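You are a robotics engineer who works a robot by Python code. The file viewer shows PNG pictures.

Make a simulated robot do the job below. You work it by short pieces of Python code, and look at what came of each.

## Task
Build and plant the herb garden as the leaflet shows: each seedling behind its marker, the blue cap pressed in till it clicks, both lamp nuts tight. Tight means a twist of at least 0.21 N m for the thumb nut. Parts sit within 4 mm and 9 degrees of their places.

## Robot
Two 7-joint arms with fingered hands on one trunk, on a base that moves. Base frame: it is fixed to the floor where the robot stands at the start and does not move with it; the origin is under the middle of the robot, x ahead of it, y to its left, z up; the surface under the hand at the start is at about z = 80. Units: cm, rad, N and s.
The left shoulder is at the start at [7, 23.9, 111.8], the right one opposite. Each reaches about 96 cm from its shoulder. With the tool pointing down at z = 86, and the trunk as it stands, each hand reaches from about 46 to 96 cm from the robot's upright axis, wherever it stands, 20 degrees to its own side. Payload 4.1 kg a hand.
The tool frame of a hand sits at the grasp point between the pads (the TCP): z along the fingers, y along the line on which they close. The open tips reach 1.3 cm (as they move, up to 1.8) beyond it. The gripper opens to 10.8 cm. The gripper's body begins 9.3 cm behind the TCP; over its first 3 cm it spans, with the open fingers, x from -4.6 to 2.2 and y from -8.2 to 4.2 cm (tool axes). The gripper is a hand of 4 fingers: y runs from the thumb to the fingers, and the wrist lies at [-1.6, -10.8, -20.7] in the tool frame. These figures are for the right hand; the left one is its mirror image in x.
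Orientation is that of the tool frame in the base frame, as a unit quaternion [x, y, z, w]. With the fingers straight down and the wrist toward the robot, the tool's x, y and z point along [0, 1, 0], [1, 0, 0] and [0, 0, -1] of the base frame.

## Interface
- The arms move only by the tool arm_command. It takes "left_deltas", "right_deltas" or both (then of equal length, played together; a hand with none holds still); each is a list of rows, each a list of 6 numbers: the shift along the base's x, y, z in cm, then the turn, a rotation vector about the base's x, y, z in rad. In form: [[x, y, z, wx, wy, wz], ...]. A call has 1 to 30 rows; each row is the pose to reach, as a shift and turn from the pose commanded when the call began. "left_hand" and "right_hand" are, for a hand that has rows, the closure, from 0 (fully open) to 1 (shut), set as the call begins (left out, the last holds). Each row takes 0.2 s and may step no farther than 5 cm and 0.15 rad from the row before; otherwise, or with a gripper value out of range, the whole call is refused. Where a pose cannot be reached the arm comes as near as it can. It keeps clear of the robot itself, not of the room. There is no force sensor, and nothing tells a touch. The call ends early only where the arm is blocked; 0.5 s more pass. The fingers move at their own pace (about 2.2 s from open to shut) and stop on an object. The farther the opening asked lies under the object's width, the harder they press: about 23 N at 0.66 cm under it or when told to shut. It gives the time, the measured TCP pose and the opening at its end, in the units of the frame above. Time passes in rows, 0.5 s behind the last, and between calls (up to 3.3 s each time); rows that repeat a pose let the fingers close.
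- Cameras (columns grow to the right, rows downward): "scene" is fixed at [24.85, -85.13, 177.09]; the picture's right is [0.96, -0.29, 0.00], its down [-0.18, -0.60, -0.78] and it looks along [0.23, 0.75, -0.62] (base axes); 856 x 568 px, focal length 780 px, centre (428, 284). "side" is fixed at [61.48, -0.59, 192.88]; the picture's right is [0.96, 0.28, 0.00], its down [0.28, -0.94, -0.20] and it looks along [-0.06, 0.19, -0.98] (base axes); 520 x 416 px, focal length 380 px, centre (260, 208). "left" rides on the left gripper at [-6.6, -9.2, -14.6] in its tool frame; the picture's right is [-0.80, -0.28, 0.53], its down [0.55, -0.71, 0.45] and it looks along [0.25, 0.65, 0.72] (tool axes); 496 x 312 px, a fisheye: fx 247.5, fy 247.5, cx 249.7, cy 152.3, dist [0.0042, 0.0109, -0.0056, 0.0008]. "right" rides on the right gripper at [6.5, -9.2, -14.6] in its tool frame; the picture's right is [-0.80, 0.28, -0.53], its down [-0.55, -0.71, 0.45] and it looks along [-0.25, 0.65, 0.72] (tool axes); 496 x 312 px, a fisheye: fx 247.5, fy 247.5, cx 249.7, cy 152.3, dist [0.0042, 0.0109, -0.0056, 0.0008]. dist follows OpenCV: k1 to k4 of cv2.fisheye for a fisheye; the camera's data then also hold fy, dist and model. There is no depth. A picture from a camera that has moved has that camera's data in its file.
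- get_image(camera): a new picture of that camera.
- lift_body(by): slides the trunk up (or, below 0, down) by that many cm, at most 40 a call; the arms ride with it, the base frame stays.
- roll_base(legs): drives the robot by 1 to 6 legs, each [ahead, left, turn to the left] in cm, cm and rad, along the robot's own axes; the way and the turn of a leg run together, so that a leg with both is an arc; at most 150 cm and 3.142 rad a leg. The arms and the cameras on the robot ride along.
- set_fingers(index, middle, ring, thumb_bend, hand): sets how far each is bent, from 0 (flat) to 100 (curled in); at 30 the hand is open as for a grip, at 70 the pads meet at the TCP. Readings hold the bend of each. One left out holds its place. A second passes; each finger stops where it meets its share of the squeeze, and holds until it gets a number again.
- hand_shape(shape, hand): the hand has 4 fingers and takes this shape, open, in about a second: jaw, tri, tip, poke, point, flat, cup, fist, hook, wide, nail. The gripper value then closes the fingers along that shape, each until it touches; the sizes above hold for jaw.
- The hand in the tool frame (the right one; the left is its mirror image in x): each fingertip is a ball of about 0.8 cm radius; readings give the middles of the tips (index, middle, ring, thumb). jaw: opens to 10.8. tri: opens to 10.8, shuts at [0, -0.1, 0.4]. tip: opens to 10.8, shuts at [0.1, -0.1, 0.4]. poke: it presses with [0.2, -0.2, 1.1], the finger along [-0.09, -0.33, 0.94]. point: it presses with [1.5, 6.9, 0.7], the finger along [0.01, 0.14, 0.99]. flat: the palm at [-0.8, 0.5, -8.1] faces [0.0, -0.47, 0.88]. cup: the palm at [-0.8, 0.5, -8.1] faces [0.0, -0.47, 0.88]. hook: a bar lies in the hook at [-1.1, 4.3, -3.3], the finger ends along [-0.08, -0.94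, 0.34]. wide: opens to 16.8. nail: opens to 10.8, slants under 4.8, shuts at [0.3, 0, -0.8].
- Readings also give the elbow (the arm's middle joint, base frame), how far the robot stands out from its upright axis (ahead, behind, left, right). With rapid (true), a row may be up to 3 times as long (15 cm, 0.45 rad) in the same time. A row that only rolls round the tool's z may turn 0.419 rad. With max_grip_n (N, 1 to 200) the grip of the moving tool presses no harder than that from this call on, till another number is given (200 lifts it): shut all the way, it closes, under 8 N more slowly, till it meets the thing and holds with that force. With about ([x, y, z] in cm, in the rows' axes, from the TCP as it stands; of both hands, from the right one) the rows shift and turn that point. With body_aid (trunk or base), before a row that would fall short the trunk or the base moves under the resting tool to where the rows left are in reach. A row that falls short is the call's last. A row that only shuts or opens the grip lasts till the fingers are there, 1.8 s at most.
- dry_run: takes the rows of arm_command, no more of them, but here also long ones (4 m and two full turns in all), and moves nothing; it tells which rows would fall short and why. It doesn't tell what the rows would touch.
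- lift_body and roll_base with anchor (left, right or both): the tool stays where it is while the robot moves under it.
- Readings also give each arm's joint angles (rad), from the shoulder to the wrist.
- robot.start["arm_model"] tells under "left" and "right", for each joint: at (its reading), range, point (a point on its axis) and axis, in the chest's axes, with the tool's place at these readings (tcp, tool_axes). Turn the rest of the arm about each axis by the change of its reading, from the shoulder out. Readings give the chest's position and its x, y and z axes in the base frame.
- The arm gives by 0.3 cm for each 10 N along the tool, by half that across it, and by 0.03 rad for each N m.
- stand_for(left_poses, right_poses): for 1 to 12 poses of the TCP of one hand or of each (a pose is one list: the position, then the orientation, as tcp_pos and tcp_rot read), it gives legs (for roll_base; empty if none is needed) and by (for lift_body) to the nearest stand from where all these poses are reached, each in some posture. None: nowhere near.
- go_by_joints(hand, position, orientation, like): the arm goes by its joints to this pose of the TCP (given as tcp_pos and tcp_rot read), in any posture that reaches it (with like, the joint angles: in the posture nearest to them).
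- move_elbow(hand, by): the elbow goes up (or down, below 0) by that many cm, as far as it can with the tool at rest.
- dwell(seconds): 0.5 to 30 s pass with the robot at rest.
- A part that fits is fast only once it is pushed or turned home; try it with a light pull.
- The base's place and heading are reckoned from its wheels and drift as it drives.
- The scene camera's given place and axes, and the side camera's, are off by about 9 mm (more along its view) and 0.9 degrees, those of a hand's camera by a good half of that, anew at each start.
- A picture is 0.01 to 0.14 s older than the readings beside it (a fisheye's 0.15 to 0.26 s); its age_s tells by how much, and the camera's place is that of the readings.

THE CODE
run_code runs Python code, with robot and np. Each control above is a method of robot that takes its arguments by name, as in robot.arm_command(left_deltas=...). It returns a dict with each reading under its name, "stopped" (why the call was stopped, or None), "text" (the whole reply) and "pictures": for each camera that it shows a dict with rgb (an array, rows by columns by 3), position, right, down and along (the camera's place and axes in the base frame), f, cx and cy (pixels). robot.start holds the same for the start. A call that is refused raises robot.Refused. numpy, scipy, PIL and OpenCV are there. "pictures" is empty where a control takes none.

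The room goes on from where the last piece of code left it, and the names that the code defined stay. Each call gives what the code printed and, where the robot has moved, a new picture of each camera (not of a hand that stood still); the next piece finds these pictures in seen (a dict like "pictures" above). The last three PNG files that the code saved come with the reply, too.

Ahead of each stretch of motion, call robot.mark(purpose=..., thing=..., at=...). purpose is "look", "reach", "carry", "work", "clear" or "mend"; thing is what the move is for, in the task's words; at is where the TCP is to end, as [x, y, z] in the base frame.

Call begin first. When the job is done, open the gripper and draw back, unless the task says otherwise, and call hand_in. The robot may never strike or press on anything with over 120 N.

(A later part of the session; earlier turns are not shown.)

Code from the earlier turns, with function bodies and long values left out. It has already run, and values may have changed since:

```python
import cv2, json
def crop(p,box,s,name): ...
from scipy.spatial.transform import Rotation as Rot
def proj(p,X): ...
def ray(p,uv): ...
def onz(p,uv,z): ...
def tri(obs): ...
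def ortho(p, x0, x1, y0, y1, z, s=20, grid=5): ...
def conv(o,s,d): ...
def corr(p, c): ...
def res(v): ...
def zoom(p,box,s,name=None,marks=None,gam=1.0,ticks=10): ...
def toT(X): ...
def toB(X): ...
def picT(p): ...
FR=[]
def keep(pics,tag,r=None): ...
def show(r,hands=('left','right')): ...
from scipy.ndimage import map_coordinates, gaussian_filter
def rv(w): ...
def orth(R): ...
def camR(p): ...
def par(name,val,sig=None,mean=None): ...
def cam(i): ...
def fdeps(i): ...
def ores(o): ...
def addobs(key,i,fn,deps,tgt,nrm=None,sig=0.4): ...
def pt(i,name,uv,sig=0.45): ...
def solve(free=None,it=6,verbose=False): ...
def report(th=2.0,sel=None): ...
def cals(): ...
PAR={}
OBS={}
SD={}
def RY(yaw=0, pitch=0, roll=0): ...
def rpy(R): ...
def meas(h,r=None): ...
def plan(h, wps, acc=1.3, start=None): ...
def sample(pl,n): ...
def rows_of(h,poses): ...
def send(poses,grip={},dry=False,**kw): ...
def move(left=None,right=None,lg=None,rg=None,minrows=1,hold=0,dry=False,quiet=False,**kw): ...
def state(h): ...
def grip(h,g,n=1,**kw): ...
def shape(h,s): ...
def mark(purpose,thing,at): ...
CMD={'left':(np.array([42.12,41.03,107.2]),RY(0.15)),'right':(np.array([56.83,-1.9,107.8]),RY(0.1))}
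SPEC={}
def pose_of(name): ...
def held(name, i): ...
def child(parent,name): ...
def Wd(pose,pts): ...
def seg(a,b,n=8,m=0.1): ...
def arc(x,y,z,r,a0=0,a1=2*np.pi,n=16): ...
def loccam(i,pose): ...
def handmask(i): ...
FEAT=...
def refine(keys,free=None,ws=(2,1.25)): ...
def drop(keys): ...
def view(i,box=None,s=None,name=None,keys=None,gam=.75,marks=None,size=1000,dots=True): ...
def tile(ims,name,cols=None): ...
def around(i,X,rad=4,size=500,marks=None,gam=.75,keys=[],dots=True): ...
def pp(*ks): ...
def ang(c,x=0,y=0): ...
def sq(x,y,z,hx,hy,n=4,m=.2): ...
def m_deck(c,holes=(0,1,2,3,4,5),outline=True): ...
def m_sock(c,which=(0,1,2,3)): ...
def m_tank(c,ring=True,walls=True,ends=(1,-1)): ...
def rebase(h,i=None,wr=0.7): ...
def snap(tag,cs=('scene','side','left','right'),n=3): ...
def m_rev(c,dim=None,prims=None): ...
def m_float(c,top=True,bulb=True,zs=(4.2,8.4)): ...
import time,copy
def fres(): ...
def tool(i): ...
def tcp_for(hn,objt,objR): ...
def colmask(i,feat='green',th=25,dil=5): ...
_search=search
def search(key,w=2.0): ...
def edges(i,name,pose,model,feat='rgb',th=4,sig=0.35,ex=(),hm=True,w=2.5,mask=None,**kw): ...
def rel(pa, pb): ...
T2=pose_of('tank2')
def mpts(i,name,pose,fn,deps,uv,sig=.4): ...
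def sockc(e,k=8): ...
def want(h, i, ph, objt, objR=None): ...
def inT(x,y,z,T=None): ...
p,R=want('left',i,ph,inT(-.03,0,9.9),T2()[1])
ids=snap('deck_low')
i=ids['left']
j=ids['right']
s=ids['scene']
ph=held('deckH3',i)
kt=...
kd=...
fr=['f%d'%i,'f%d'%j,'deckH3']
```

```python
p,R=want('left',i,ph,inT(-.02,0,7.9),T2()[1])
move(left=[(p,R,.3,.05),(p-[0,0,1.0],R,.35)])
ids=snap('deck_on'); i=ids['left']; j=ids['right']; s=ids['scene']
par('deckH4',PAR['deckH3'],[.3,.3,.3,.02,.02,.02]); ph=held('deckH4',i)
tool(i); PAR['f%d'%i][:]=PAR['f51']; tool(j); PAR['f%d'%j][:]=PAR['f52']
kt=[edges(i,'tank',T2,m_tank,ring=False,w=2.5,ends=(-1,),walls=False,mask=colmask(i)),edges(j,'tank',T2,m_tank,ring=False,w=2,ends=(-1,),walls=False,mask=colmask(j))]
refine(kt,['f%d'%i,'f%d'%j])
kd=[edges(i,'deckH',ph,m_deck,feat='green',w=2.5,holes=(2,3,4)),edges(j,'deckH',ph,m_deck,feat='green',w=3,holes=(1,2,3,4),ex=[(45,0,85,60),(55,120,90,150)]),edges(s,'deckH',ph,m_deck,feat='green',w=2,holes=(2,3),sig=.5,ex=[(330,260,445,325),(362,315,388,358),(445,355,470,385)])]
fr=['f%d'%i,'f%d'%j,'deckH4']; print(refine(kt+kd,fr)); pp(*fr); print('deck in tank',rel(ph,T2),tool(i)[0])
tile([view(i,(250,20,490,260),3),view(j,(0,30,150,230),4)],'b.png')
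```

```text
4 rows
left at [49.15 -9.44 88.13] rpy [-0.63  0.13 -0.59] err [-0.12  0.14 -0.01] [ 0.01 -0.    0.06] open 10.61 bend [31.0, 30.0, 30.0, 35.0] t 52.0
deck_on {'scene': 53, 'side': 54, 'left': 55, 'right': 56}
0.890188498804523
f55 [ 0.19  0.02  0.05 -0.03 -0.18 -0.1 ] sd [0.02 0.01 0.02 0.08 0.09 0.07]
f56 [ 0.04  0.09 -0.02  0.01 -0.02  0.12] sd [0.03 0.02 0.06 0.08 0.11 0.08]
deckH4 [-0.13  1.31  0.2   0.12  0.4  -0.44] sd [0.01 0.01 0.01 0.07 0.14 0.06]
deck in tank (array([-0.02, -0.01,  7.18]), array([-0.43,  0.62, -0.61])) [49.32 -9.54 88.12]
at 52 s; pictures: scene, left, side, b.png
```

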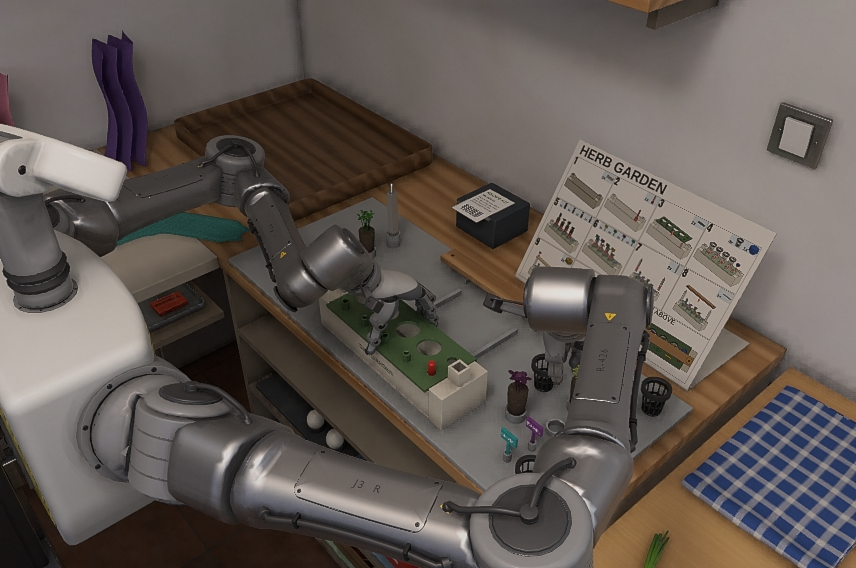

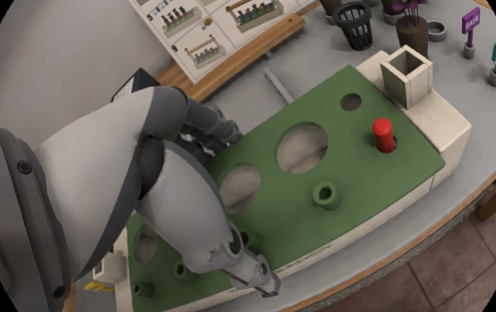

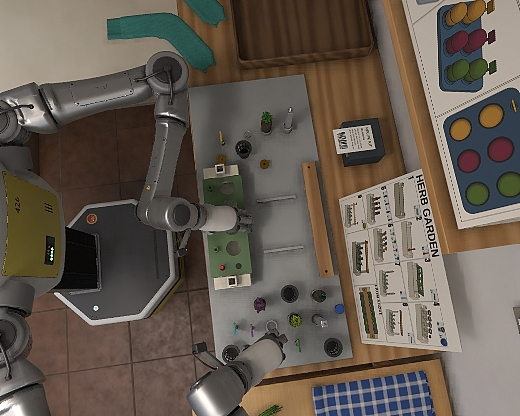

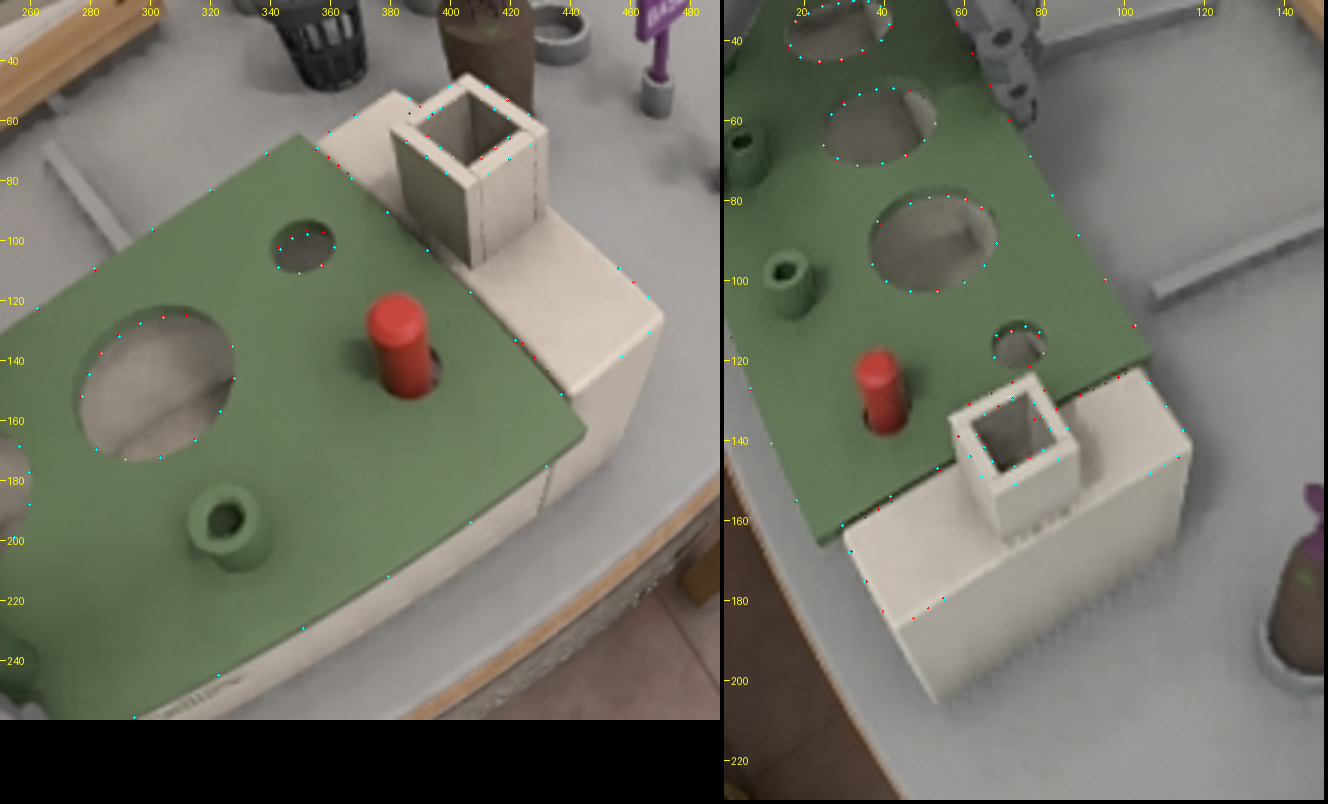

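```python
c,Rc=CMD['left']
move(left=[(c+[0,0,-.25],rv([0,0,.004])@Rc,.3)])
mark('clear','deck',(57,12,96))
grip('left',0.22)
c,Rc=CMD['left']
move(left=[(c+[0,0,8],None,3,4),((56.8,13.5,96),0)])
ids=snap('deck_set'); i=ids['left']; j=ids['right']; s=ids['scene']; o=ids['side']
par('deck1',[0,0,7.0,0,0,0],[.5,.5,.5,.02,.02,.02]); D1=child(T2,'deck1')
tool(j); PAR['f%d'%j][:]=PAR['f56']
kt=[edges(i,'tank',T2,m_tank,ring=False,w=3,ends=(1,),walls=False,mask=colmask(i)),edges(j,'tank',T2,m_tank,ring=False,w=2,ends=(-1,),walls=False,mask=colmask(j)),edges(s,'tank',T2,m_tank,ring=False,w=1.5,walls=False,sig=.5,mask=colmask(s))]
refine(kt,['f%d'%i,'f%d'%j])
kd=[edges(i,'deck',D1,m_deck,feat='green',w=2.5),edges(j,'deck',D1,m_deck,feat='green',w=2,holes=(0,1,2,3,4),ex=[(55,120,90,150)]),edges(s,'deck',D1,m_deck,feat='green',w=2,holes=(0,1,2,3),sig=.5,ex=[(445,355,470,385)]),edges(o,'deck',D1,m_deck,feat='green',w=1.5,holes=(0,1,2,3),sig=.5)]
fr=['f%d'%i,'f%d'%j,'deck1','tank2']; print(refine(kt+kd,fr)); pp(*fr)
view(i,(150,0,496,312),3,'a.png'); tile([view(j,(0,0,150,230),4),view(s,size=800)],'b.png')
```

```text
1 rows
left at [49.12 -9.44 88.09] rpy [-0.86  0.26 -0.17] err [-0.16  0.13  0.2 ] [-0.21  0.13  0.25] open 10.54 bend [30.0, 30.0, 30.0, 35.0] t 52.7
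left at [49.04 -9.5  87.58] rpy [-1.02 -0.12 -0.17] err [-0.24  0.08 -0.31] [-0.37 -0.25  0.25] open 13.12 bend [25.0, 24.0, 23.0, 0.0] t 54.4
  tips [[-0.97, 7.29, -0.33], [1.03, 7.39, -0.25], [2.85, 7.44, -0.69], [0.89, -7.3, -0.46]]
11 rows
left at [56.72 13.64 95.72] rpy [-0.54 -0.21  0.24] err [-0.08  0.14 -0.28] [-0.54 -0.22  0.24] open 13.12 bend [25.0, 24.0, 23.0, 0.0] t 57.0
deck_set {'scene': 57, 'side': 58, 'left': 59, 'right': 60}
0.7532776726698859
f59 [ 0.12 -0.2  -0.15  0.29 -0.06 -0.01] sd [0.02 0.01 0.04 0.1  0.11 0.06]
f60 [ 0.03  0.08 -0.   -0.05 -0.09  0.05] sd [0.03 0.02 0.05 0.07 0.11 0.05]
deck1 [-0.02 -0.02  7.17 -0.33  0.93 -0.42] sd [0.01 0.01 0.02 0.07 0.18 0.05]
tank2 [49.23 -8.23 81.14 -0.08 -0.11 -0.5 ] sd [0.   0.   0.01 0.02 0.03 0.01]
at 57 s; pictures: scene, left, side, a.png, b.png
```

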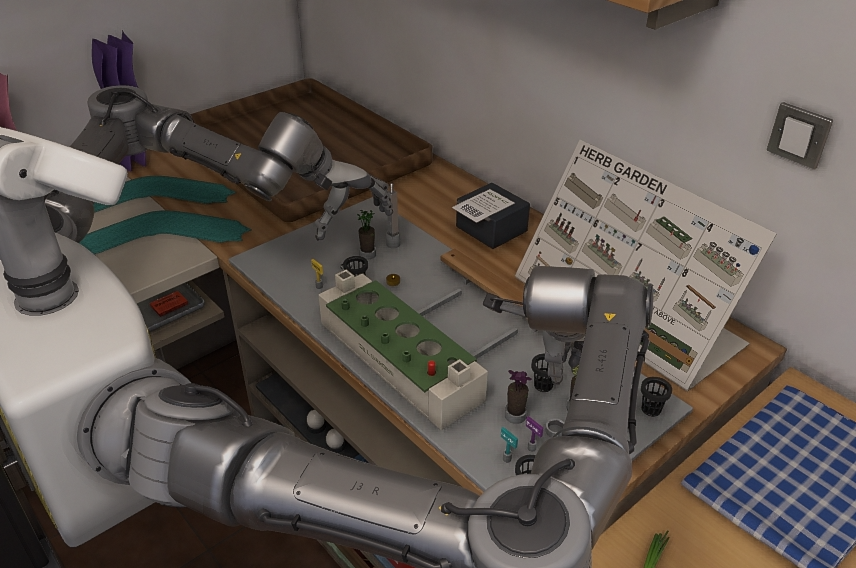

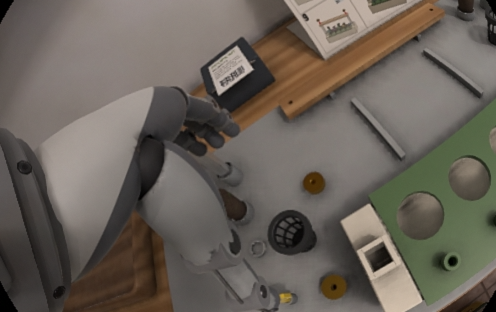

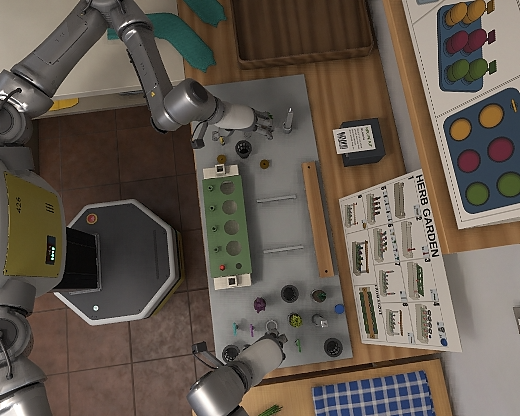

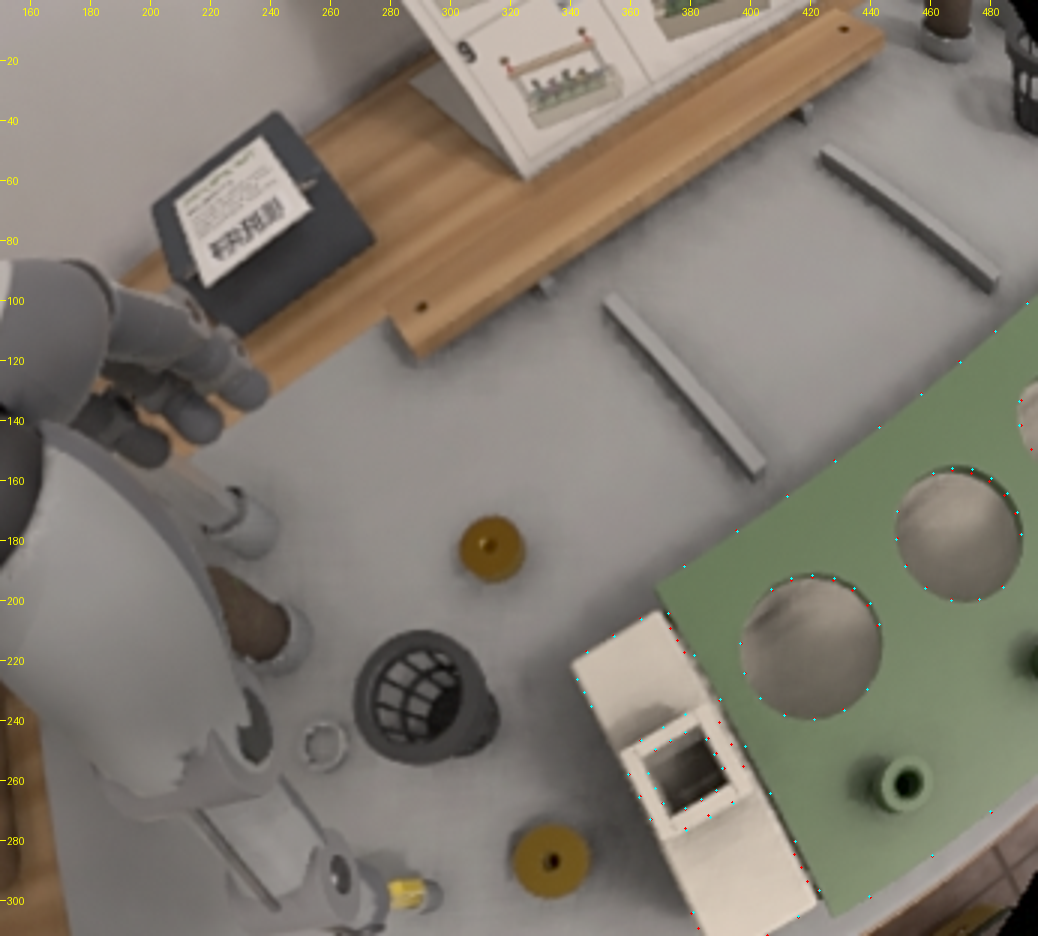

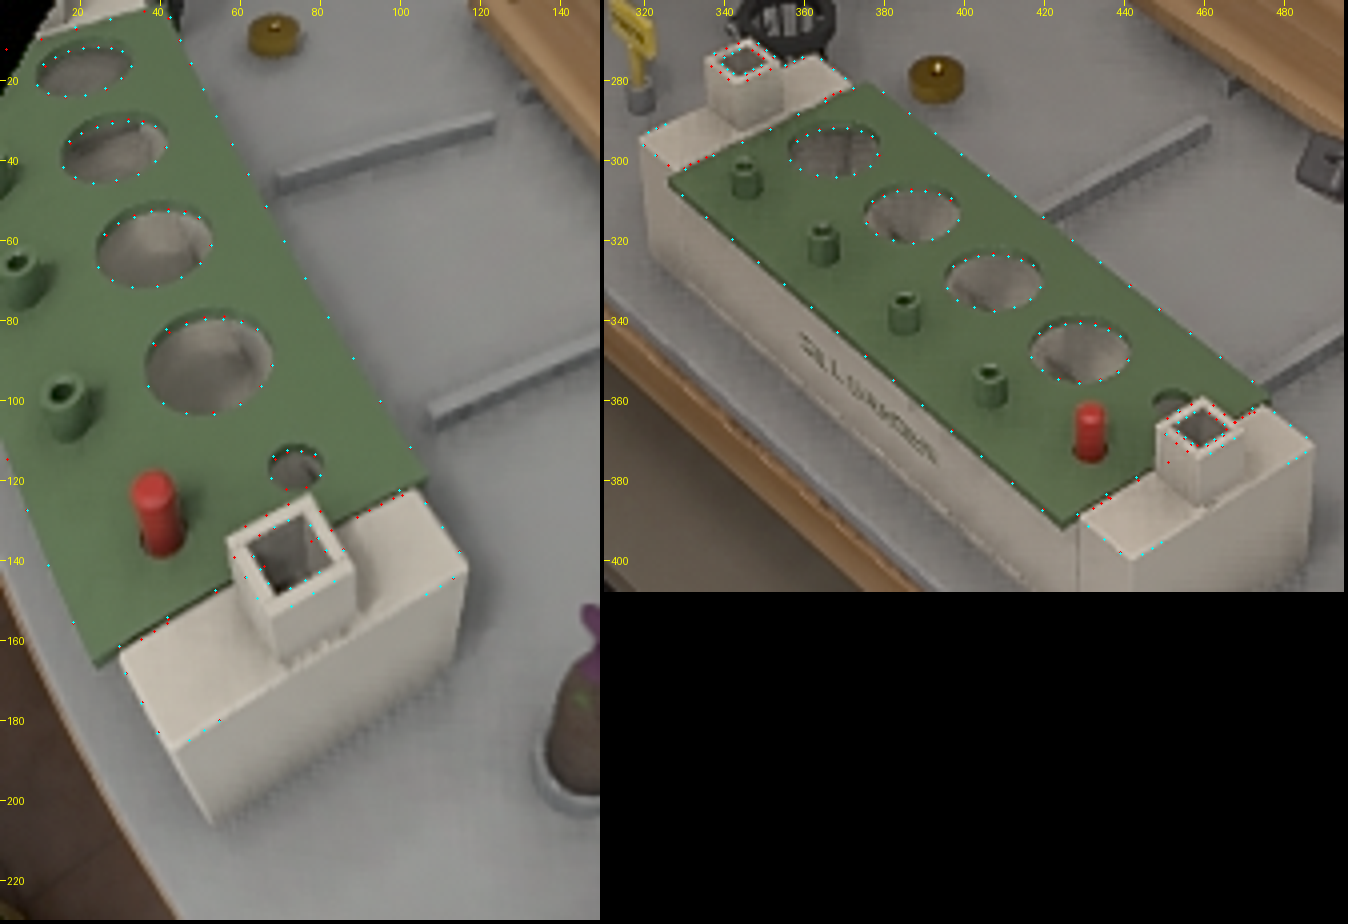

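```python
for k in list(OBS):
    if k[1] in('deckH',) and k[0]<51: drop([k])
t0=time.time(); print(refine(kt+kd,None,ws=(1.0,)),time.time()-t0); cals(); pp('deck1','tank2','tdim','ddim','f59','f60')
C=[inT(-5,-14,7),inT(-5,14,7),inT(5,-14,7)]
tile([around(57,C[0],2.5,450),around(57,C[1],2.5,450),around(57,C[2],2.5,450),around(60,C[0],2.5,450),around(60,C[2],2.5,450),around(55,C[0],2.5,450)],'a.png',3)
```

```text
0.8199752232773788 24.81046962738037
scene [-0.71  0.38 -0.74  0.55 -0.1  -0.37] sd [0.2  0.15 0.22 0.06 0.07 0.06]
side [-0.39  0.41 -0.34  0.31  0.38 -0.2 ] sd [0.23 0.22 0.17 0.11 0.12 0.08]
left [ 0.08  0.32 -0.28  0.43  0.2  -0.12] sd [0.07 0.07 0.08 0.07 0.07 0.07]
right [-0.2  -0.18 -0.4   0.26 -0.18 -0.13] sd [0.08 0.08 0.09 0.07 0.07 0.07]
deck1 [-0.01 -0.02  7.19 -0.21  0.98 -0.4 ] sd [0.01 0.01 0.03 0.08 0.2  0.05]
tank2 [49.16 -8.28 81.13 -0.14 -0.04 -0.53] sd [0.07 0.06 0.06 0.06 0.07 0.08]
tdim [ 17.2    4.99   7.04  14.05   6.55   0.46  15.6    1.27   0.85   9.93  -2.25 -11.57   1.65   1.28   1.92] sd [0.02 0.01 0.02 0.02 0.02 0.   0.02 0.   0.   0.03 0.04 0.03 0.01 0.01 0.11]
ddim [  5.6   13.85   0.48   1.38  10.78   5.8    2.13  -3.44   1.37   0.7    0.32   2.19 -11.6    0.84  -2.22 -11.62   0.74] sd [0.01 0.02 0.01 0.   0.02 0.01 0.   0.01 0.02 0.3  0.   0.01 0.02 0.01 0.01 0.02 0.01]
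f59 [ 0.06 -0.16 -0.17  0.18 -0.03 -0.02] sd [0.04 0.04 0.05 0.11 0.11 0.07]
f60 [-0.    0.06 -0.02 -0.02 -0.09  0.05] sd [0.04 0.04 0.06 0.08 0.11 0.06]
at 57 s; pictures: a.png
```

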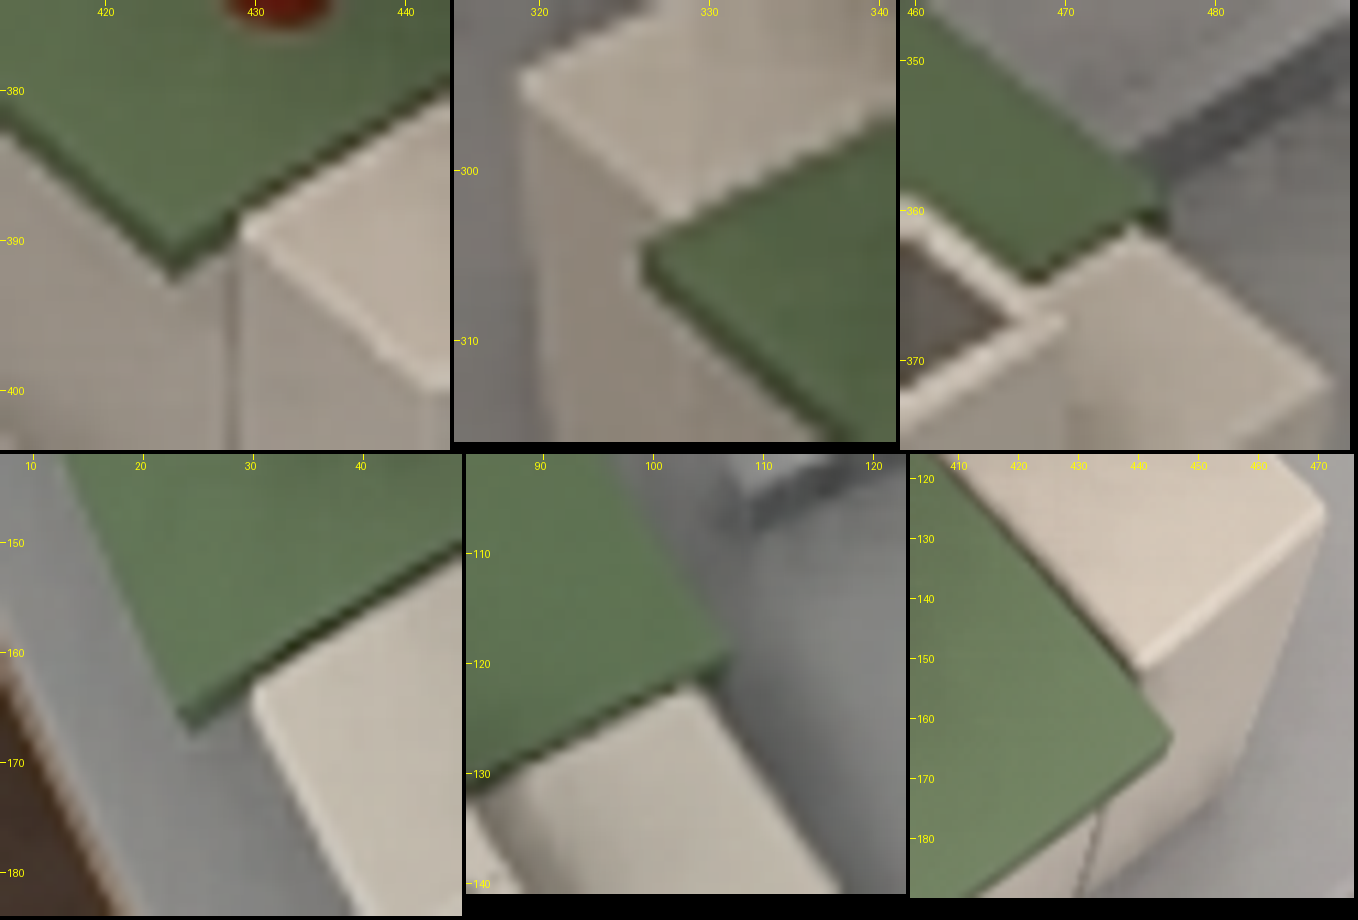

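```python
def m_pot(c,body=True,inner=True,bottom=True,z0=.3):
    def pr(d):
        H,ro,hr,ri,rt,rb=d; o=[('far',H,ro,10)]
        if inner: o+=[('near',H,ri,8,1.2)]
        if body: o+=[('side',z0,rb+(rt-rb)*z0/(H-hr),H-hr-1.6,rb+(rt-rb)*(H-hr-1.6)/(H-hr),5)]
        if bottom: o+=[('near',0,rb,6,1.2)]
        o+=[('side',H-hr,ro,H,ro,3)]
        if inner: o+=[('near',H-hr,ro,10)]
        return o
    return m_rev(c,'pdim',pr)
par('pdim',[5.15,2.58,.7,1.8,2.05,1.55],.3)
for n in 'ABCD':
    x=PAR['pot'+n]; par('p'+n,[x[0],x[1],81.13,0,0,0],[1,1,.03,.003,.003,.001])
kp=[edges(i,'pA',pose_of('pA'),m_pot,w=2.5,th=6) for i in (39,42,37,26,25,60,4)]
refine(kp,['pA','pdim'],ws=(2.5,1.5)); pp('pA','pdim')
kp+=[edges(i,'pD',pose_of('pD'),m_pot,w=2.5,th=6) for i in (14,10,6,5,59,8)]
kp+=[edges(i,'pC',pose_of('pC'),m_pot,w=2.5,th=6) for i in (28,31,33,60,4,7)]
kp+=[edges(i,'pB',pose_of('pB'),m_pot,w=2.5,th=6) for i in (4,7,57,58)]
print(refine(kp,['pA','pB','pC','pD','pdim','f42'],ws=(2.5,1.5))); pp('pA','pB','pC','pD','pdim')
tile([around(i,PAR[n][:3]+[0,0,3],4.5,400,keys=[(i,n)]) for i,n in ((39,'pA'),(26,'pA'),(14,'pD'),(59,'pD'),(33,'pC'),(4,'pB'))],'a.png',3)
```

```text
pA [ 64.11 -29.16  81.15   0.21  -0.29  -0.  ] sd [0.01 0.01 0.02 0.1  0.12 0.06]
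pdim [5.24 2.42 0.98 1.74 2.05 1.57] sd [0.02 0.01 0.02 0.01 0.02 0.01]
1.3722801962740732
pA [ 64.11 -29.16  81.16   0.09  -0.07   0.  ] sd [0.01 0.01 0.01 0.1  0.1  0.06]
pB [ 73.61 -44.59  81.23  -0.01   0.11  -0.  ] sd [0.02 0.01 0.02 0.14 0.15 0.06]
pC [ 46.27 -42.74  81.23   0.31   0.03   0.  ] sd [0.01 0.01 0.01 0.13 0.13 0.06]
pD [56.7  14.41 81.04  0.06 -0.02 -0.  ] sd [0.01 0.01 0.01 0.12 0.12 0.06]
pdim [5.2  2.42 0.96 1.79 2.05 1.58] sd [0.01 0.   0.01 0.01 0.01 0.01]
at 57 s; pictures: a.png
```

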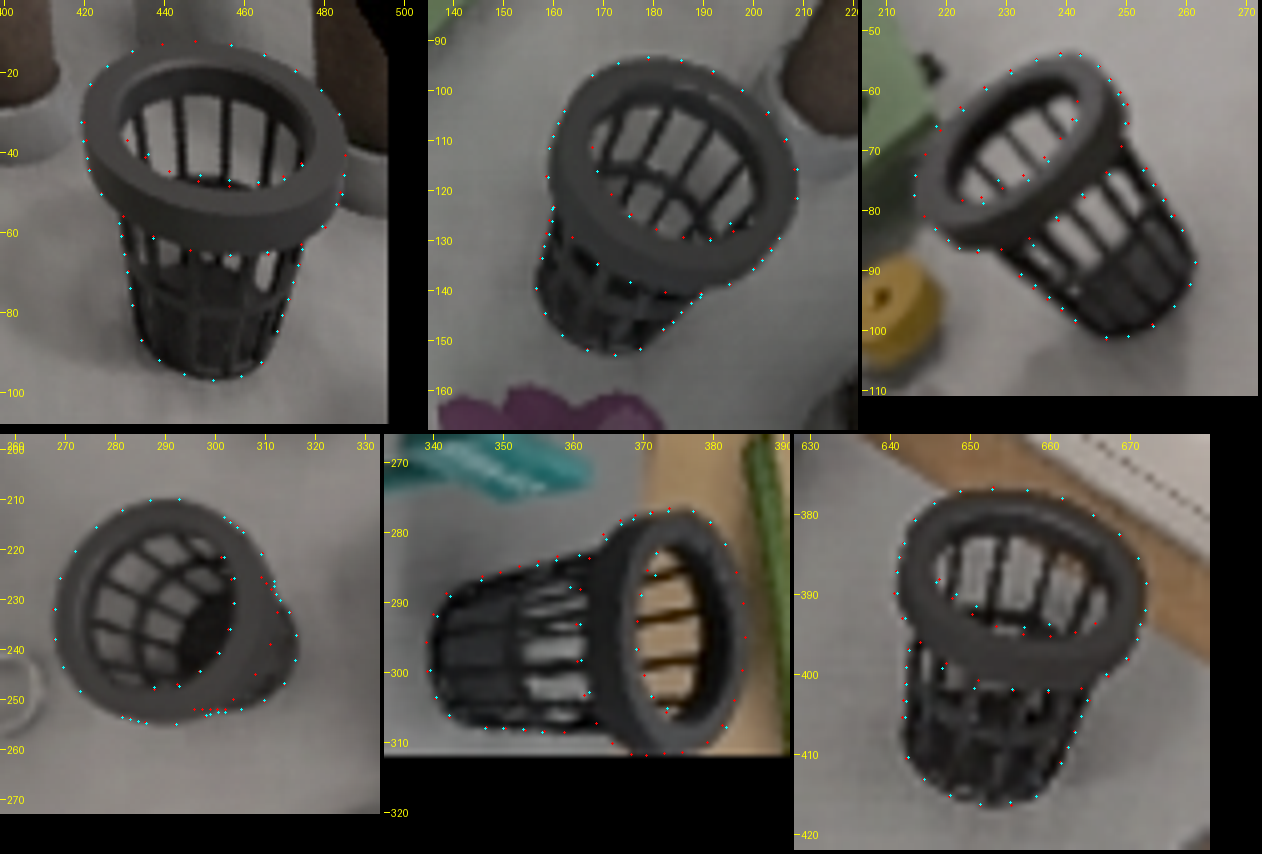

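```python
drop(kp[7:]) if False else None
rebase('left',59,wr=.8); rebase('right',60,wr=.8)
shape('left','tri')
ZP=86.55
pl=np.r_[PAR['pD'][:2],ZP]; pr_=np.r_[PAR['pC'][:2],ZP]
mark('reach','net pots',pl)
move(left=[(pl+[0,0,5],-30,3,2.5),(pl,-30,1.6)],right=[(pr_+[0,0,6],10,3.5,3),(pr_,10,1.6)],lg=.39,rg=.39)
ids=snap('at_pots',('left','right','scene'))
ims=[]
for h,n in (('left','pD'),('right','pC')):
    i=ids[h]; k=[edges(i,n,pose_of(n),m_pot,w=4,th=6)]; refine(k,['f%d'%i],ws=(3,2)); t,R=tool(i); print(h,t,PAR[n][:3],PAR['f%d'%i][:3])
    ims.append(around(i,PAR[n][:3]+[0,0,4],6,600,keys=k,marks=[(t+FR[i]['tips']@R.T,(0,255,0))]))
tile(ims,'a.png')
```

```text
rebase left [ 0.07 -0.01 -0.42] [-0.29 -0.24  0.18]
rebase right [-0.04 -0.16 -0.18] [-0.08 -0.1  -0.33]
left tri 10.44 [30.0, 30.0, 92.0, 32.0] [[-0.82, 6.18, 0.39], [1.02, 6.25, 0.38], [2.61, -0.7, -5.35], [0.65, -6.2, 0.19]]
10 rows
left at [56.43 14.46 86.75] rpy [  0.32   0.02 -29.84] err [-0.27  0.05  0.2 ] [ 0.29 -0.15  0.16] open 6.62 bend [46.0, 46.0, 95.0, 46.0] t 60.4
right at [ 46.25 -42.64  86.38] rpy [ 0.41 -0.04 10.31] err [-0.02  0.1  -0.17] [0.41 0.03 0.31] open 6.44 bend [45.0, 46.0, 95.0, 47.0] t 60.4
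at_pots {'left': 61, 'right': 62, 'scene': 63}
left [56.62 14.35 86.86] [56.7  14.41 81.04] [ 0.16 -0.14  0.04]
right [ 46.25 -42.7   86.48] [ 46.27 -42.74  81.23] [0.02 0.   0.05]
at 60 s; pictures: scene, right, left, side, a.png
```

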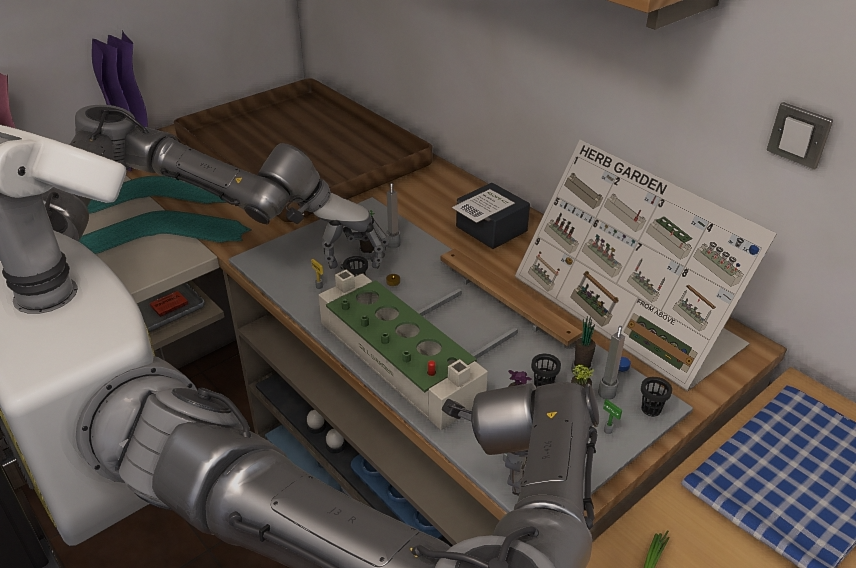

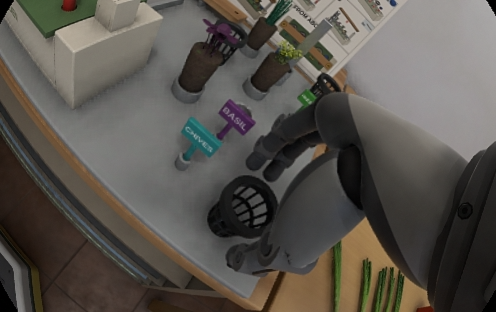

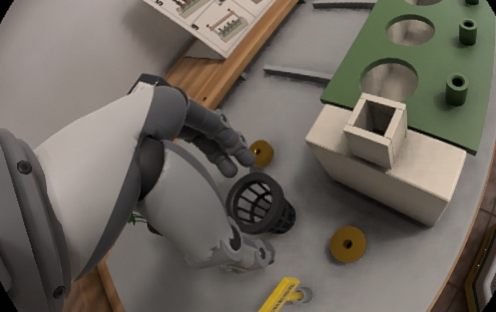

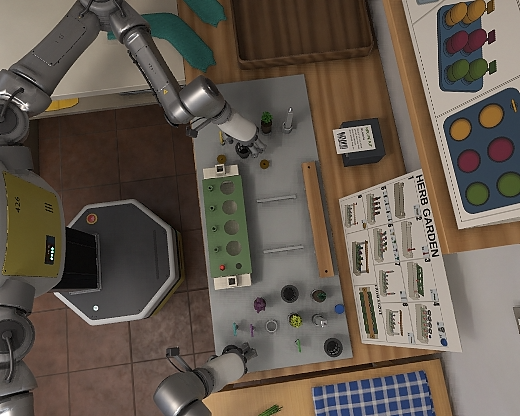

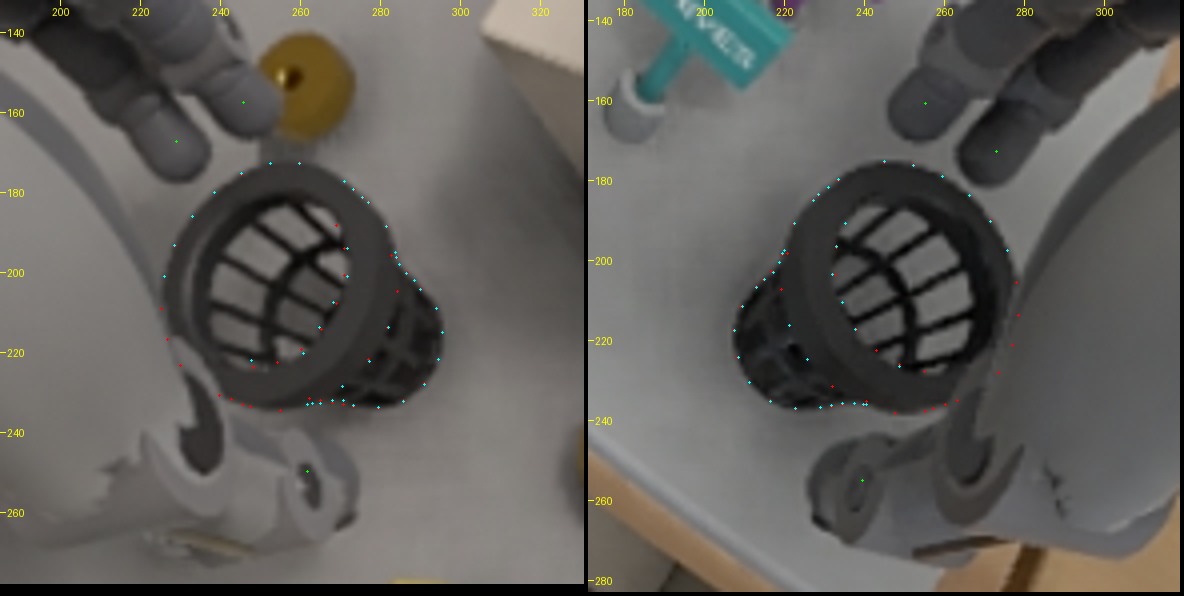

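```python
for h in('left','right'): CMD[h]=(tool(ids[h])[0].copy(),CMD[h][1])
cl=CMD['left'][0]+[0,0,-.42]; cr=CMD['right'][0]
move(left=[(cl,None,.4)],quiet=True)
r=send({'left':[CMD['left']],'right':[CMD['right']]},{'left':1,'right':1},max_grip_n=9); state('left'); state('right'); print(r['left_fingertips'],r['right_fingertips'])
def hole(k,z=0):
    d=PAR['ddim']; return Wd(D1,[d[3],d[4]-(k-1)*d[5],z])
h1,h4=hole(1),hole(4); print(h1,h4)
mark('carry','net pots',h1+[0,0,1.6])
move(left=[((*cl[:2],98),None,3.5,4),((*h1[:2],98),-30,3.5,2.5),((*h1[:2],94.6),-30,2)],
     right=[((*cr[:2],98.5),None,3.5,4),((*h4[:2],98.5),30,4,2.5),((*h4[:2],94.6),30,2)])
ids=snap('pots_over')
ims=[]
for h,n in (('left','pD'),('right','pC')):
    i=ids[h]; ims.append(zoom(cam(i),(120,40,380,300),3,gam=.7,ticks=20))
tile(ims,'a.png')
```

```text
left at [56.42 14.48 86.37] rpy [  0.32   0.02 -29.84] err [-0.21  0.13 -0.07] [ 0.29 -0.15  0.16] open 4.04 bend [55.0, 56.0, 99.0, 55.0] t 63.2
right at [ 46.26 -42.66  86.4 ] rpy [ 0.31 -0.1  10.31] err [ 0.    0.03 -0.08] [ 0.32 -0.04  0.31] open 4.0 bend [55.0, 55.0, 99.0, 55.0] t 63.2
[[-0.93, 2.73, 0.44], [0.97, 2.72, 0.37], [2.76, -0.81, -6.55], [0.29, -3.03, 0.27]] [[1.02, 2.64, 0.53], [-0.98, 2.87, 0.36], [-2.68, -0.82, -6.63], [-0.29, -3.01, 0.3]]
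[50.7   2.47 88.23] [ 50.42 -14.92  88.33]
15 rows
left at [50.57  2.55 94.4 ] rpy [  0.32   0.02 -29.84] err [-0.13  0.08 -0.2 ] [ 0.29 -0.15  0.16] open 3.93 bend [55.0, 56.0, 100.0, 54.0] t 67.5
right at [ 50.49 -14.83  94.63] rpy [ 0.22 -0.29 29.89] err [0.08 0.09 0.03] [ 0.33 -0.14 -0.11] open 4.08 bend [55.0, 55.0, 100.0, 55.0] t 67.5
pots_over {'scene': 64, 'side': 65, 'left': 66, 'right': 67}
at 67 s; pictures: scene, right, left, side, a.png
```

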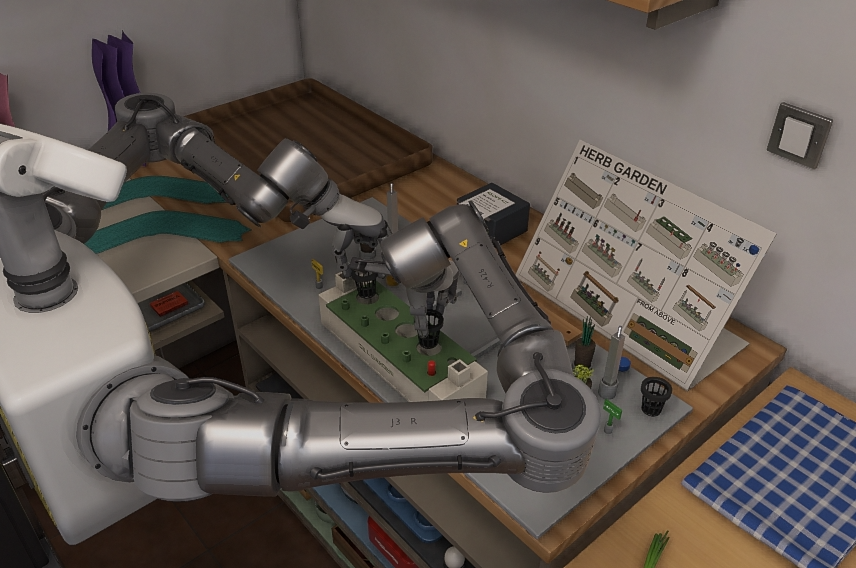

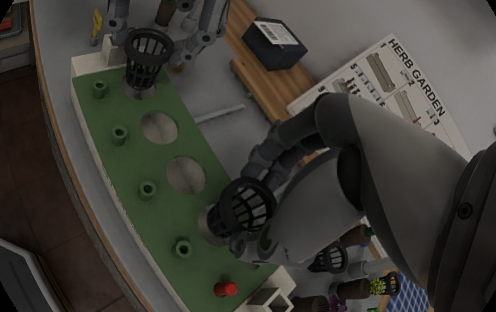

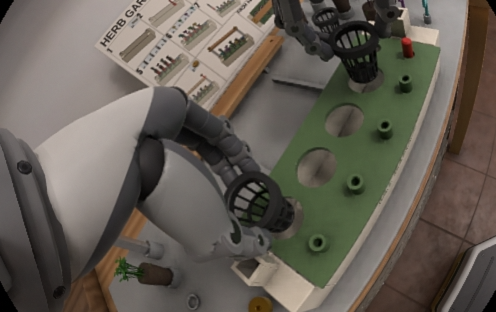

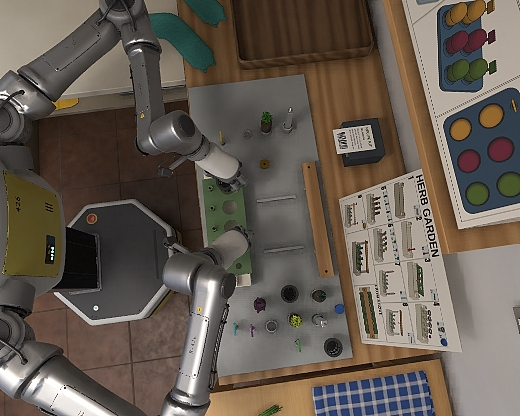

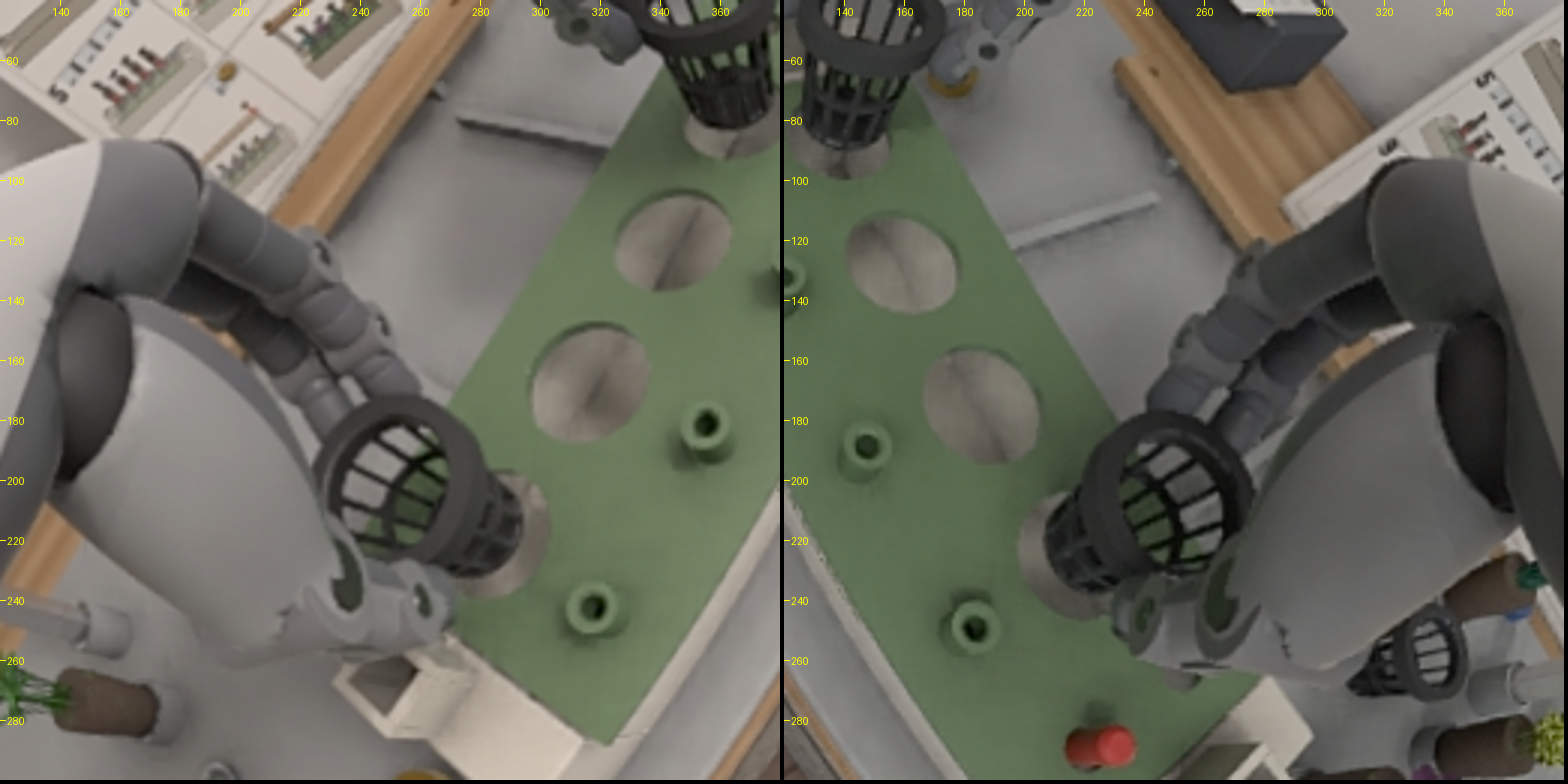

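```python
def darkmask(i,th=62,dil=7):
    a=FR[i]['rgb'].astype('f4'); g=FEAT['green'](a)[...,0]
    return cv2.dilate(((a.mean(2)<th)&(g<15)).astype('u1'),np.ones((dil,dil)))
def loc(i,holes=(0,1,2,3),socks=(0,1,2,3),ends=(),w=3,ex=(),mask=None,outline=True):
    k=[edges(i,'deck',D1,m_deck,feat='green',w=w,holes=holes,ex=ex,mask=mask,th=12,outline=outline)]
    refine(k,['f%d'%i],ws=(w*.7,))
    if socks: k.append(edges(i,'sock',D1,m_sock,w=1.5,which=socks,ex=ex))
    if ends: k.append(edges(i,'tank',T2,m_tank,ring=False,w=1.5,ends=ends,walls=False,mask=colmask(i),ex=ex))
    e=refine(k,['f%d'%i],ws=(1.5,1.0)); print('loc',i,FR[i]['cam'],'rms %.2f'%e,'tool',tool(i)[0],'corr',PAR['f%d'%i][:3],'sd',SD['f%d'%i][:3]); return k
il,ir=ids['left'],ids['right']
kl=loc(il,holes=(1,2),ex=[(225,165,305,240),(330,0,390,95)]); kr=loc(ir,holes=(1,2),ex=[(195,170,280,250),(120,20,175,100)])
par('hL',[-.1,0,-5.2,0,0,0],[.5,.5,.4,.1,.1,.001]); par('hR',[-.1,0,-5.2,0,0,0],[.5,.5,.4,.1,.1,.001])
pL,pR=held('hL',il),held('hR',ir)
k=[edges(il,'hL',pL,m_pot,w=4,th=6),edges(ir,'hL',pL,m_pot,w=4,th=6),edges(ir,'hR',pR,m_pot,w=4,th=6),edges(il,'hR',pR,m_pot,w=4,th=6)]
print(refine(k,['hL','hR'],ws=(3,2,1.5))); pp('hL','hR'); print(pL()[0]-h1,pL()[1][:,2],pR()[0]-h4,pR()[1][:,2])
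tile([view(il,(200,10,430,270),3),view(ir,(70,10,300,290),3)],'a.png')
```

```text
loc 66 left rms 0.79 tool [50.73  2.56 94.31] corr [ 0.13 -0.03 -0.06] sd [0.01 0.01 0.02]
loc 67 right rms 0.89 tool [ 50.49 -14.71  94.51] corr [ 0.03  0.1  -0.07] sd [0.01 0.01 0.02]
1.367892962848694
hL [-0.02 -0.09 -5.13 -1.63 -2.82  0.  ] sd [0.01 0.01 0.01 0.17 0.18 0.06]
hR [-0.13 -0.05 -5.18 -0.12 -0.28 -0.  ] sd [0.01 0.01 0.01 0.17 0.2  0.06]
[-0.04  0.03  0.96] [-0.03  0.05  1.  ] [-0.02  0.13  1.  ] [-0.01 -0.01  1.  ]
at 67 s; pictures: a.png
```

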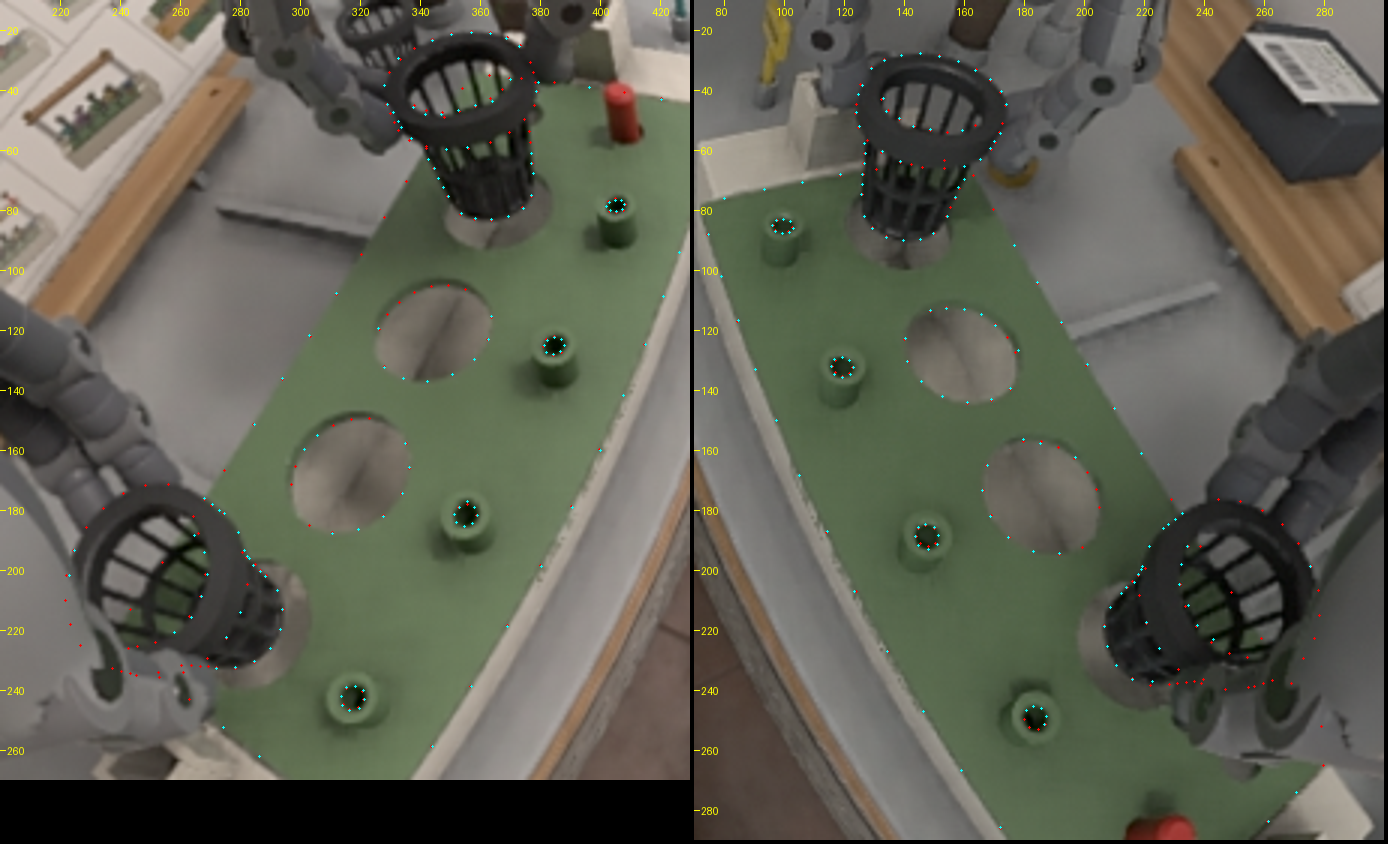

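```python
def upright(ph,dyaw=0):
    R=ph()[1]; z=R[:,2]; a=np.cross(z,[0,0,1.]); s=np.linalg.norm(a)
    return rv([0,0,np.radians(dyaw)])@rv(a/max(s,1e-9)*np.arcsin(s))@R
pl,Rl=want('left',il,pL,h1+[0,0,.3],upright(pL,4)); pr_,Rr=want('right',ir,pR,h4+[0,0,.3],upright(pR))
move(left=[(pl,Rl,1,.5),(pl-[0,0,3.98],Rl,1.1)],right=[(pr_,Rr,1,.5),(pr_-[0,0,4.03],Rr,1.1)])
ids=snap('pots_in',('left','right'))
mark('clear','net pots',pr_+[0,0,3])
r=send({'left':[CMD['left']],'right':[CMD['right']]},{'left':.5,'right':.5}); state('left'); state('right')
ids2=snap('pots_free',('left','right'))
tile([zoom(cam(q[h]),(130,20,430,290) if h=='left' else (66,20,366,290),2,gam=.7,ticks=20) for q in (ids,ids2) for h in('left','right')],'a.png',2)
```

```text
7 rows
left at [50.9   2.43 89.93] rpy [  1.41   2.62 -25.91] err [-0.    0.21 -0.02] [-0.14 -0.03  0.06] open 3.94 bend [55.0, 56.0, 100.0, 54.0] t 69.4
right at [ 50.59 -15.    90.01] rpy [ 0.15  0.29 29.89] err [0.12 0.02 0.14] [ 0.29 -0.01 -0.11] open 4.01 bend [55.0, 55.0, 100.0, 55.0] t 69.4
pots_in {'left': 68, 'right': 69}
left at [50.85  2.43 89.95] rpy [  1.5    2.54 -25.99] err [-0.05  0.2  -0.  ] [-0.1  -0.14 -0.03] open 5.52 bend [48.0, 50.0, 95.0, 50.0] t 70.9
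right at [ 50.61 -14.99  90.04] rpy [ 0.15  0.29 29.89] err [0.14 0.03 0.17] [ 0.29 -0.01 -0.11] open 5.39 bend [49.0, 49.0, 96.0, 50.0] t 70.9
pots_free {'left': 70, 'right': 71}
at 71 s; pictures: scene, right, left, side, a.png
```

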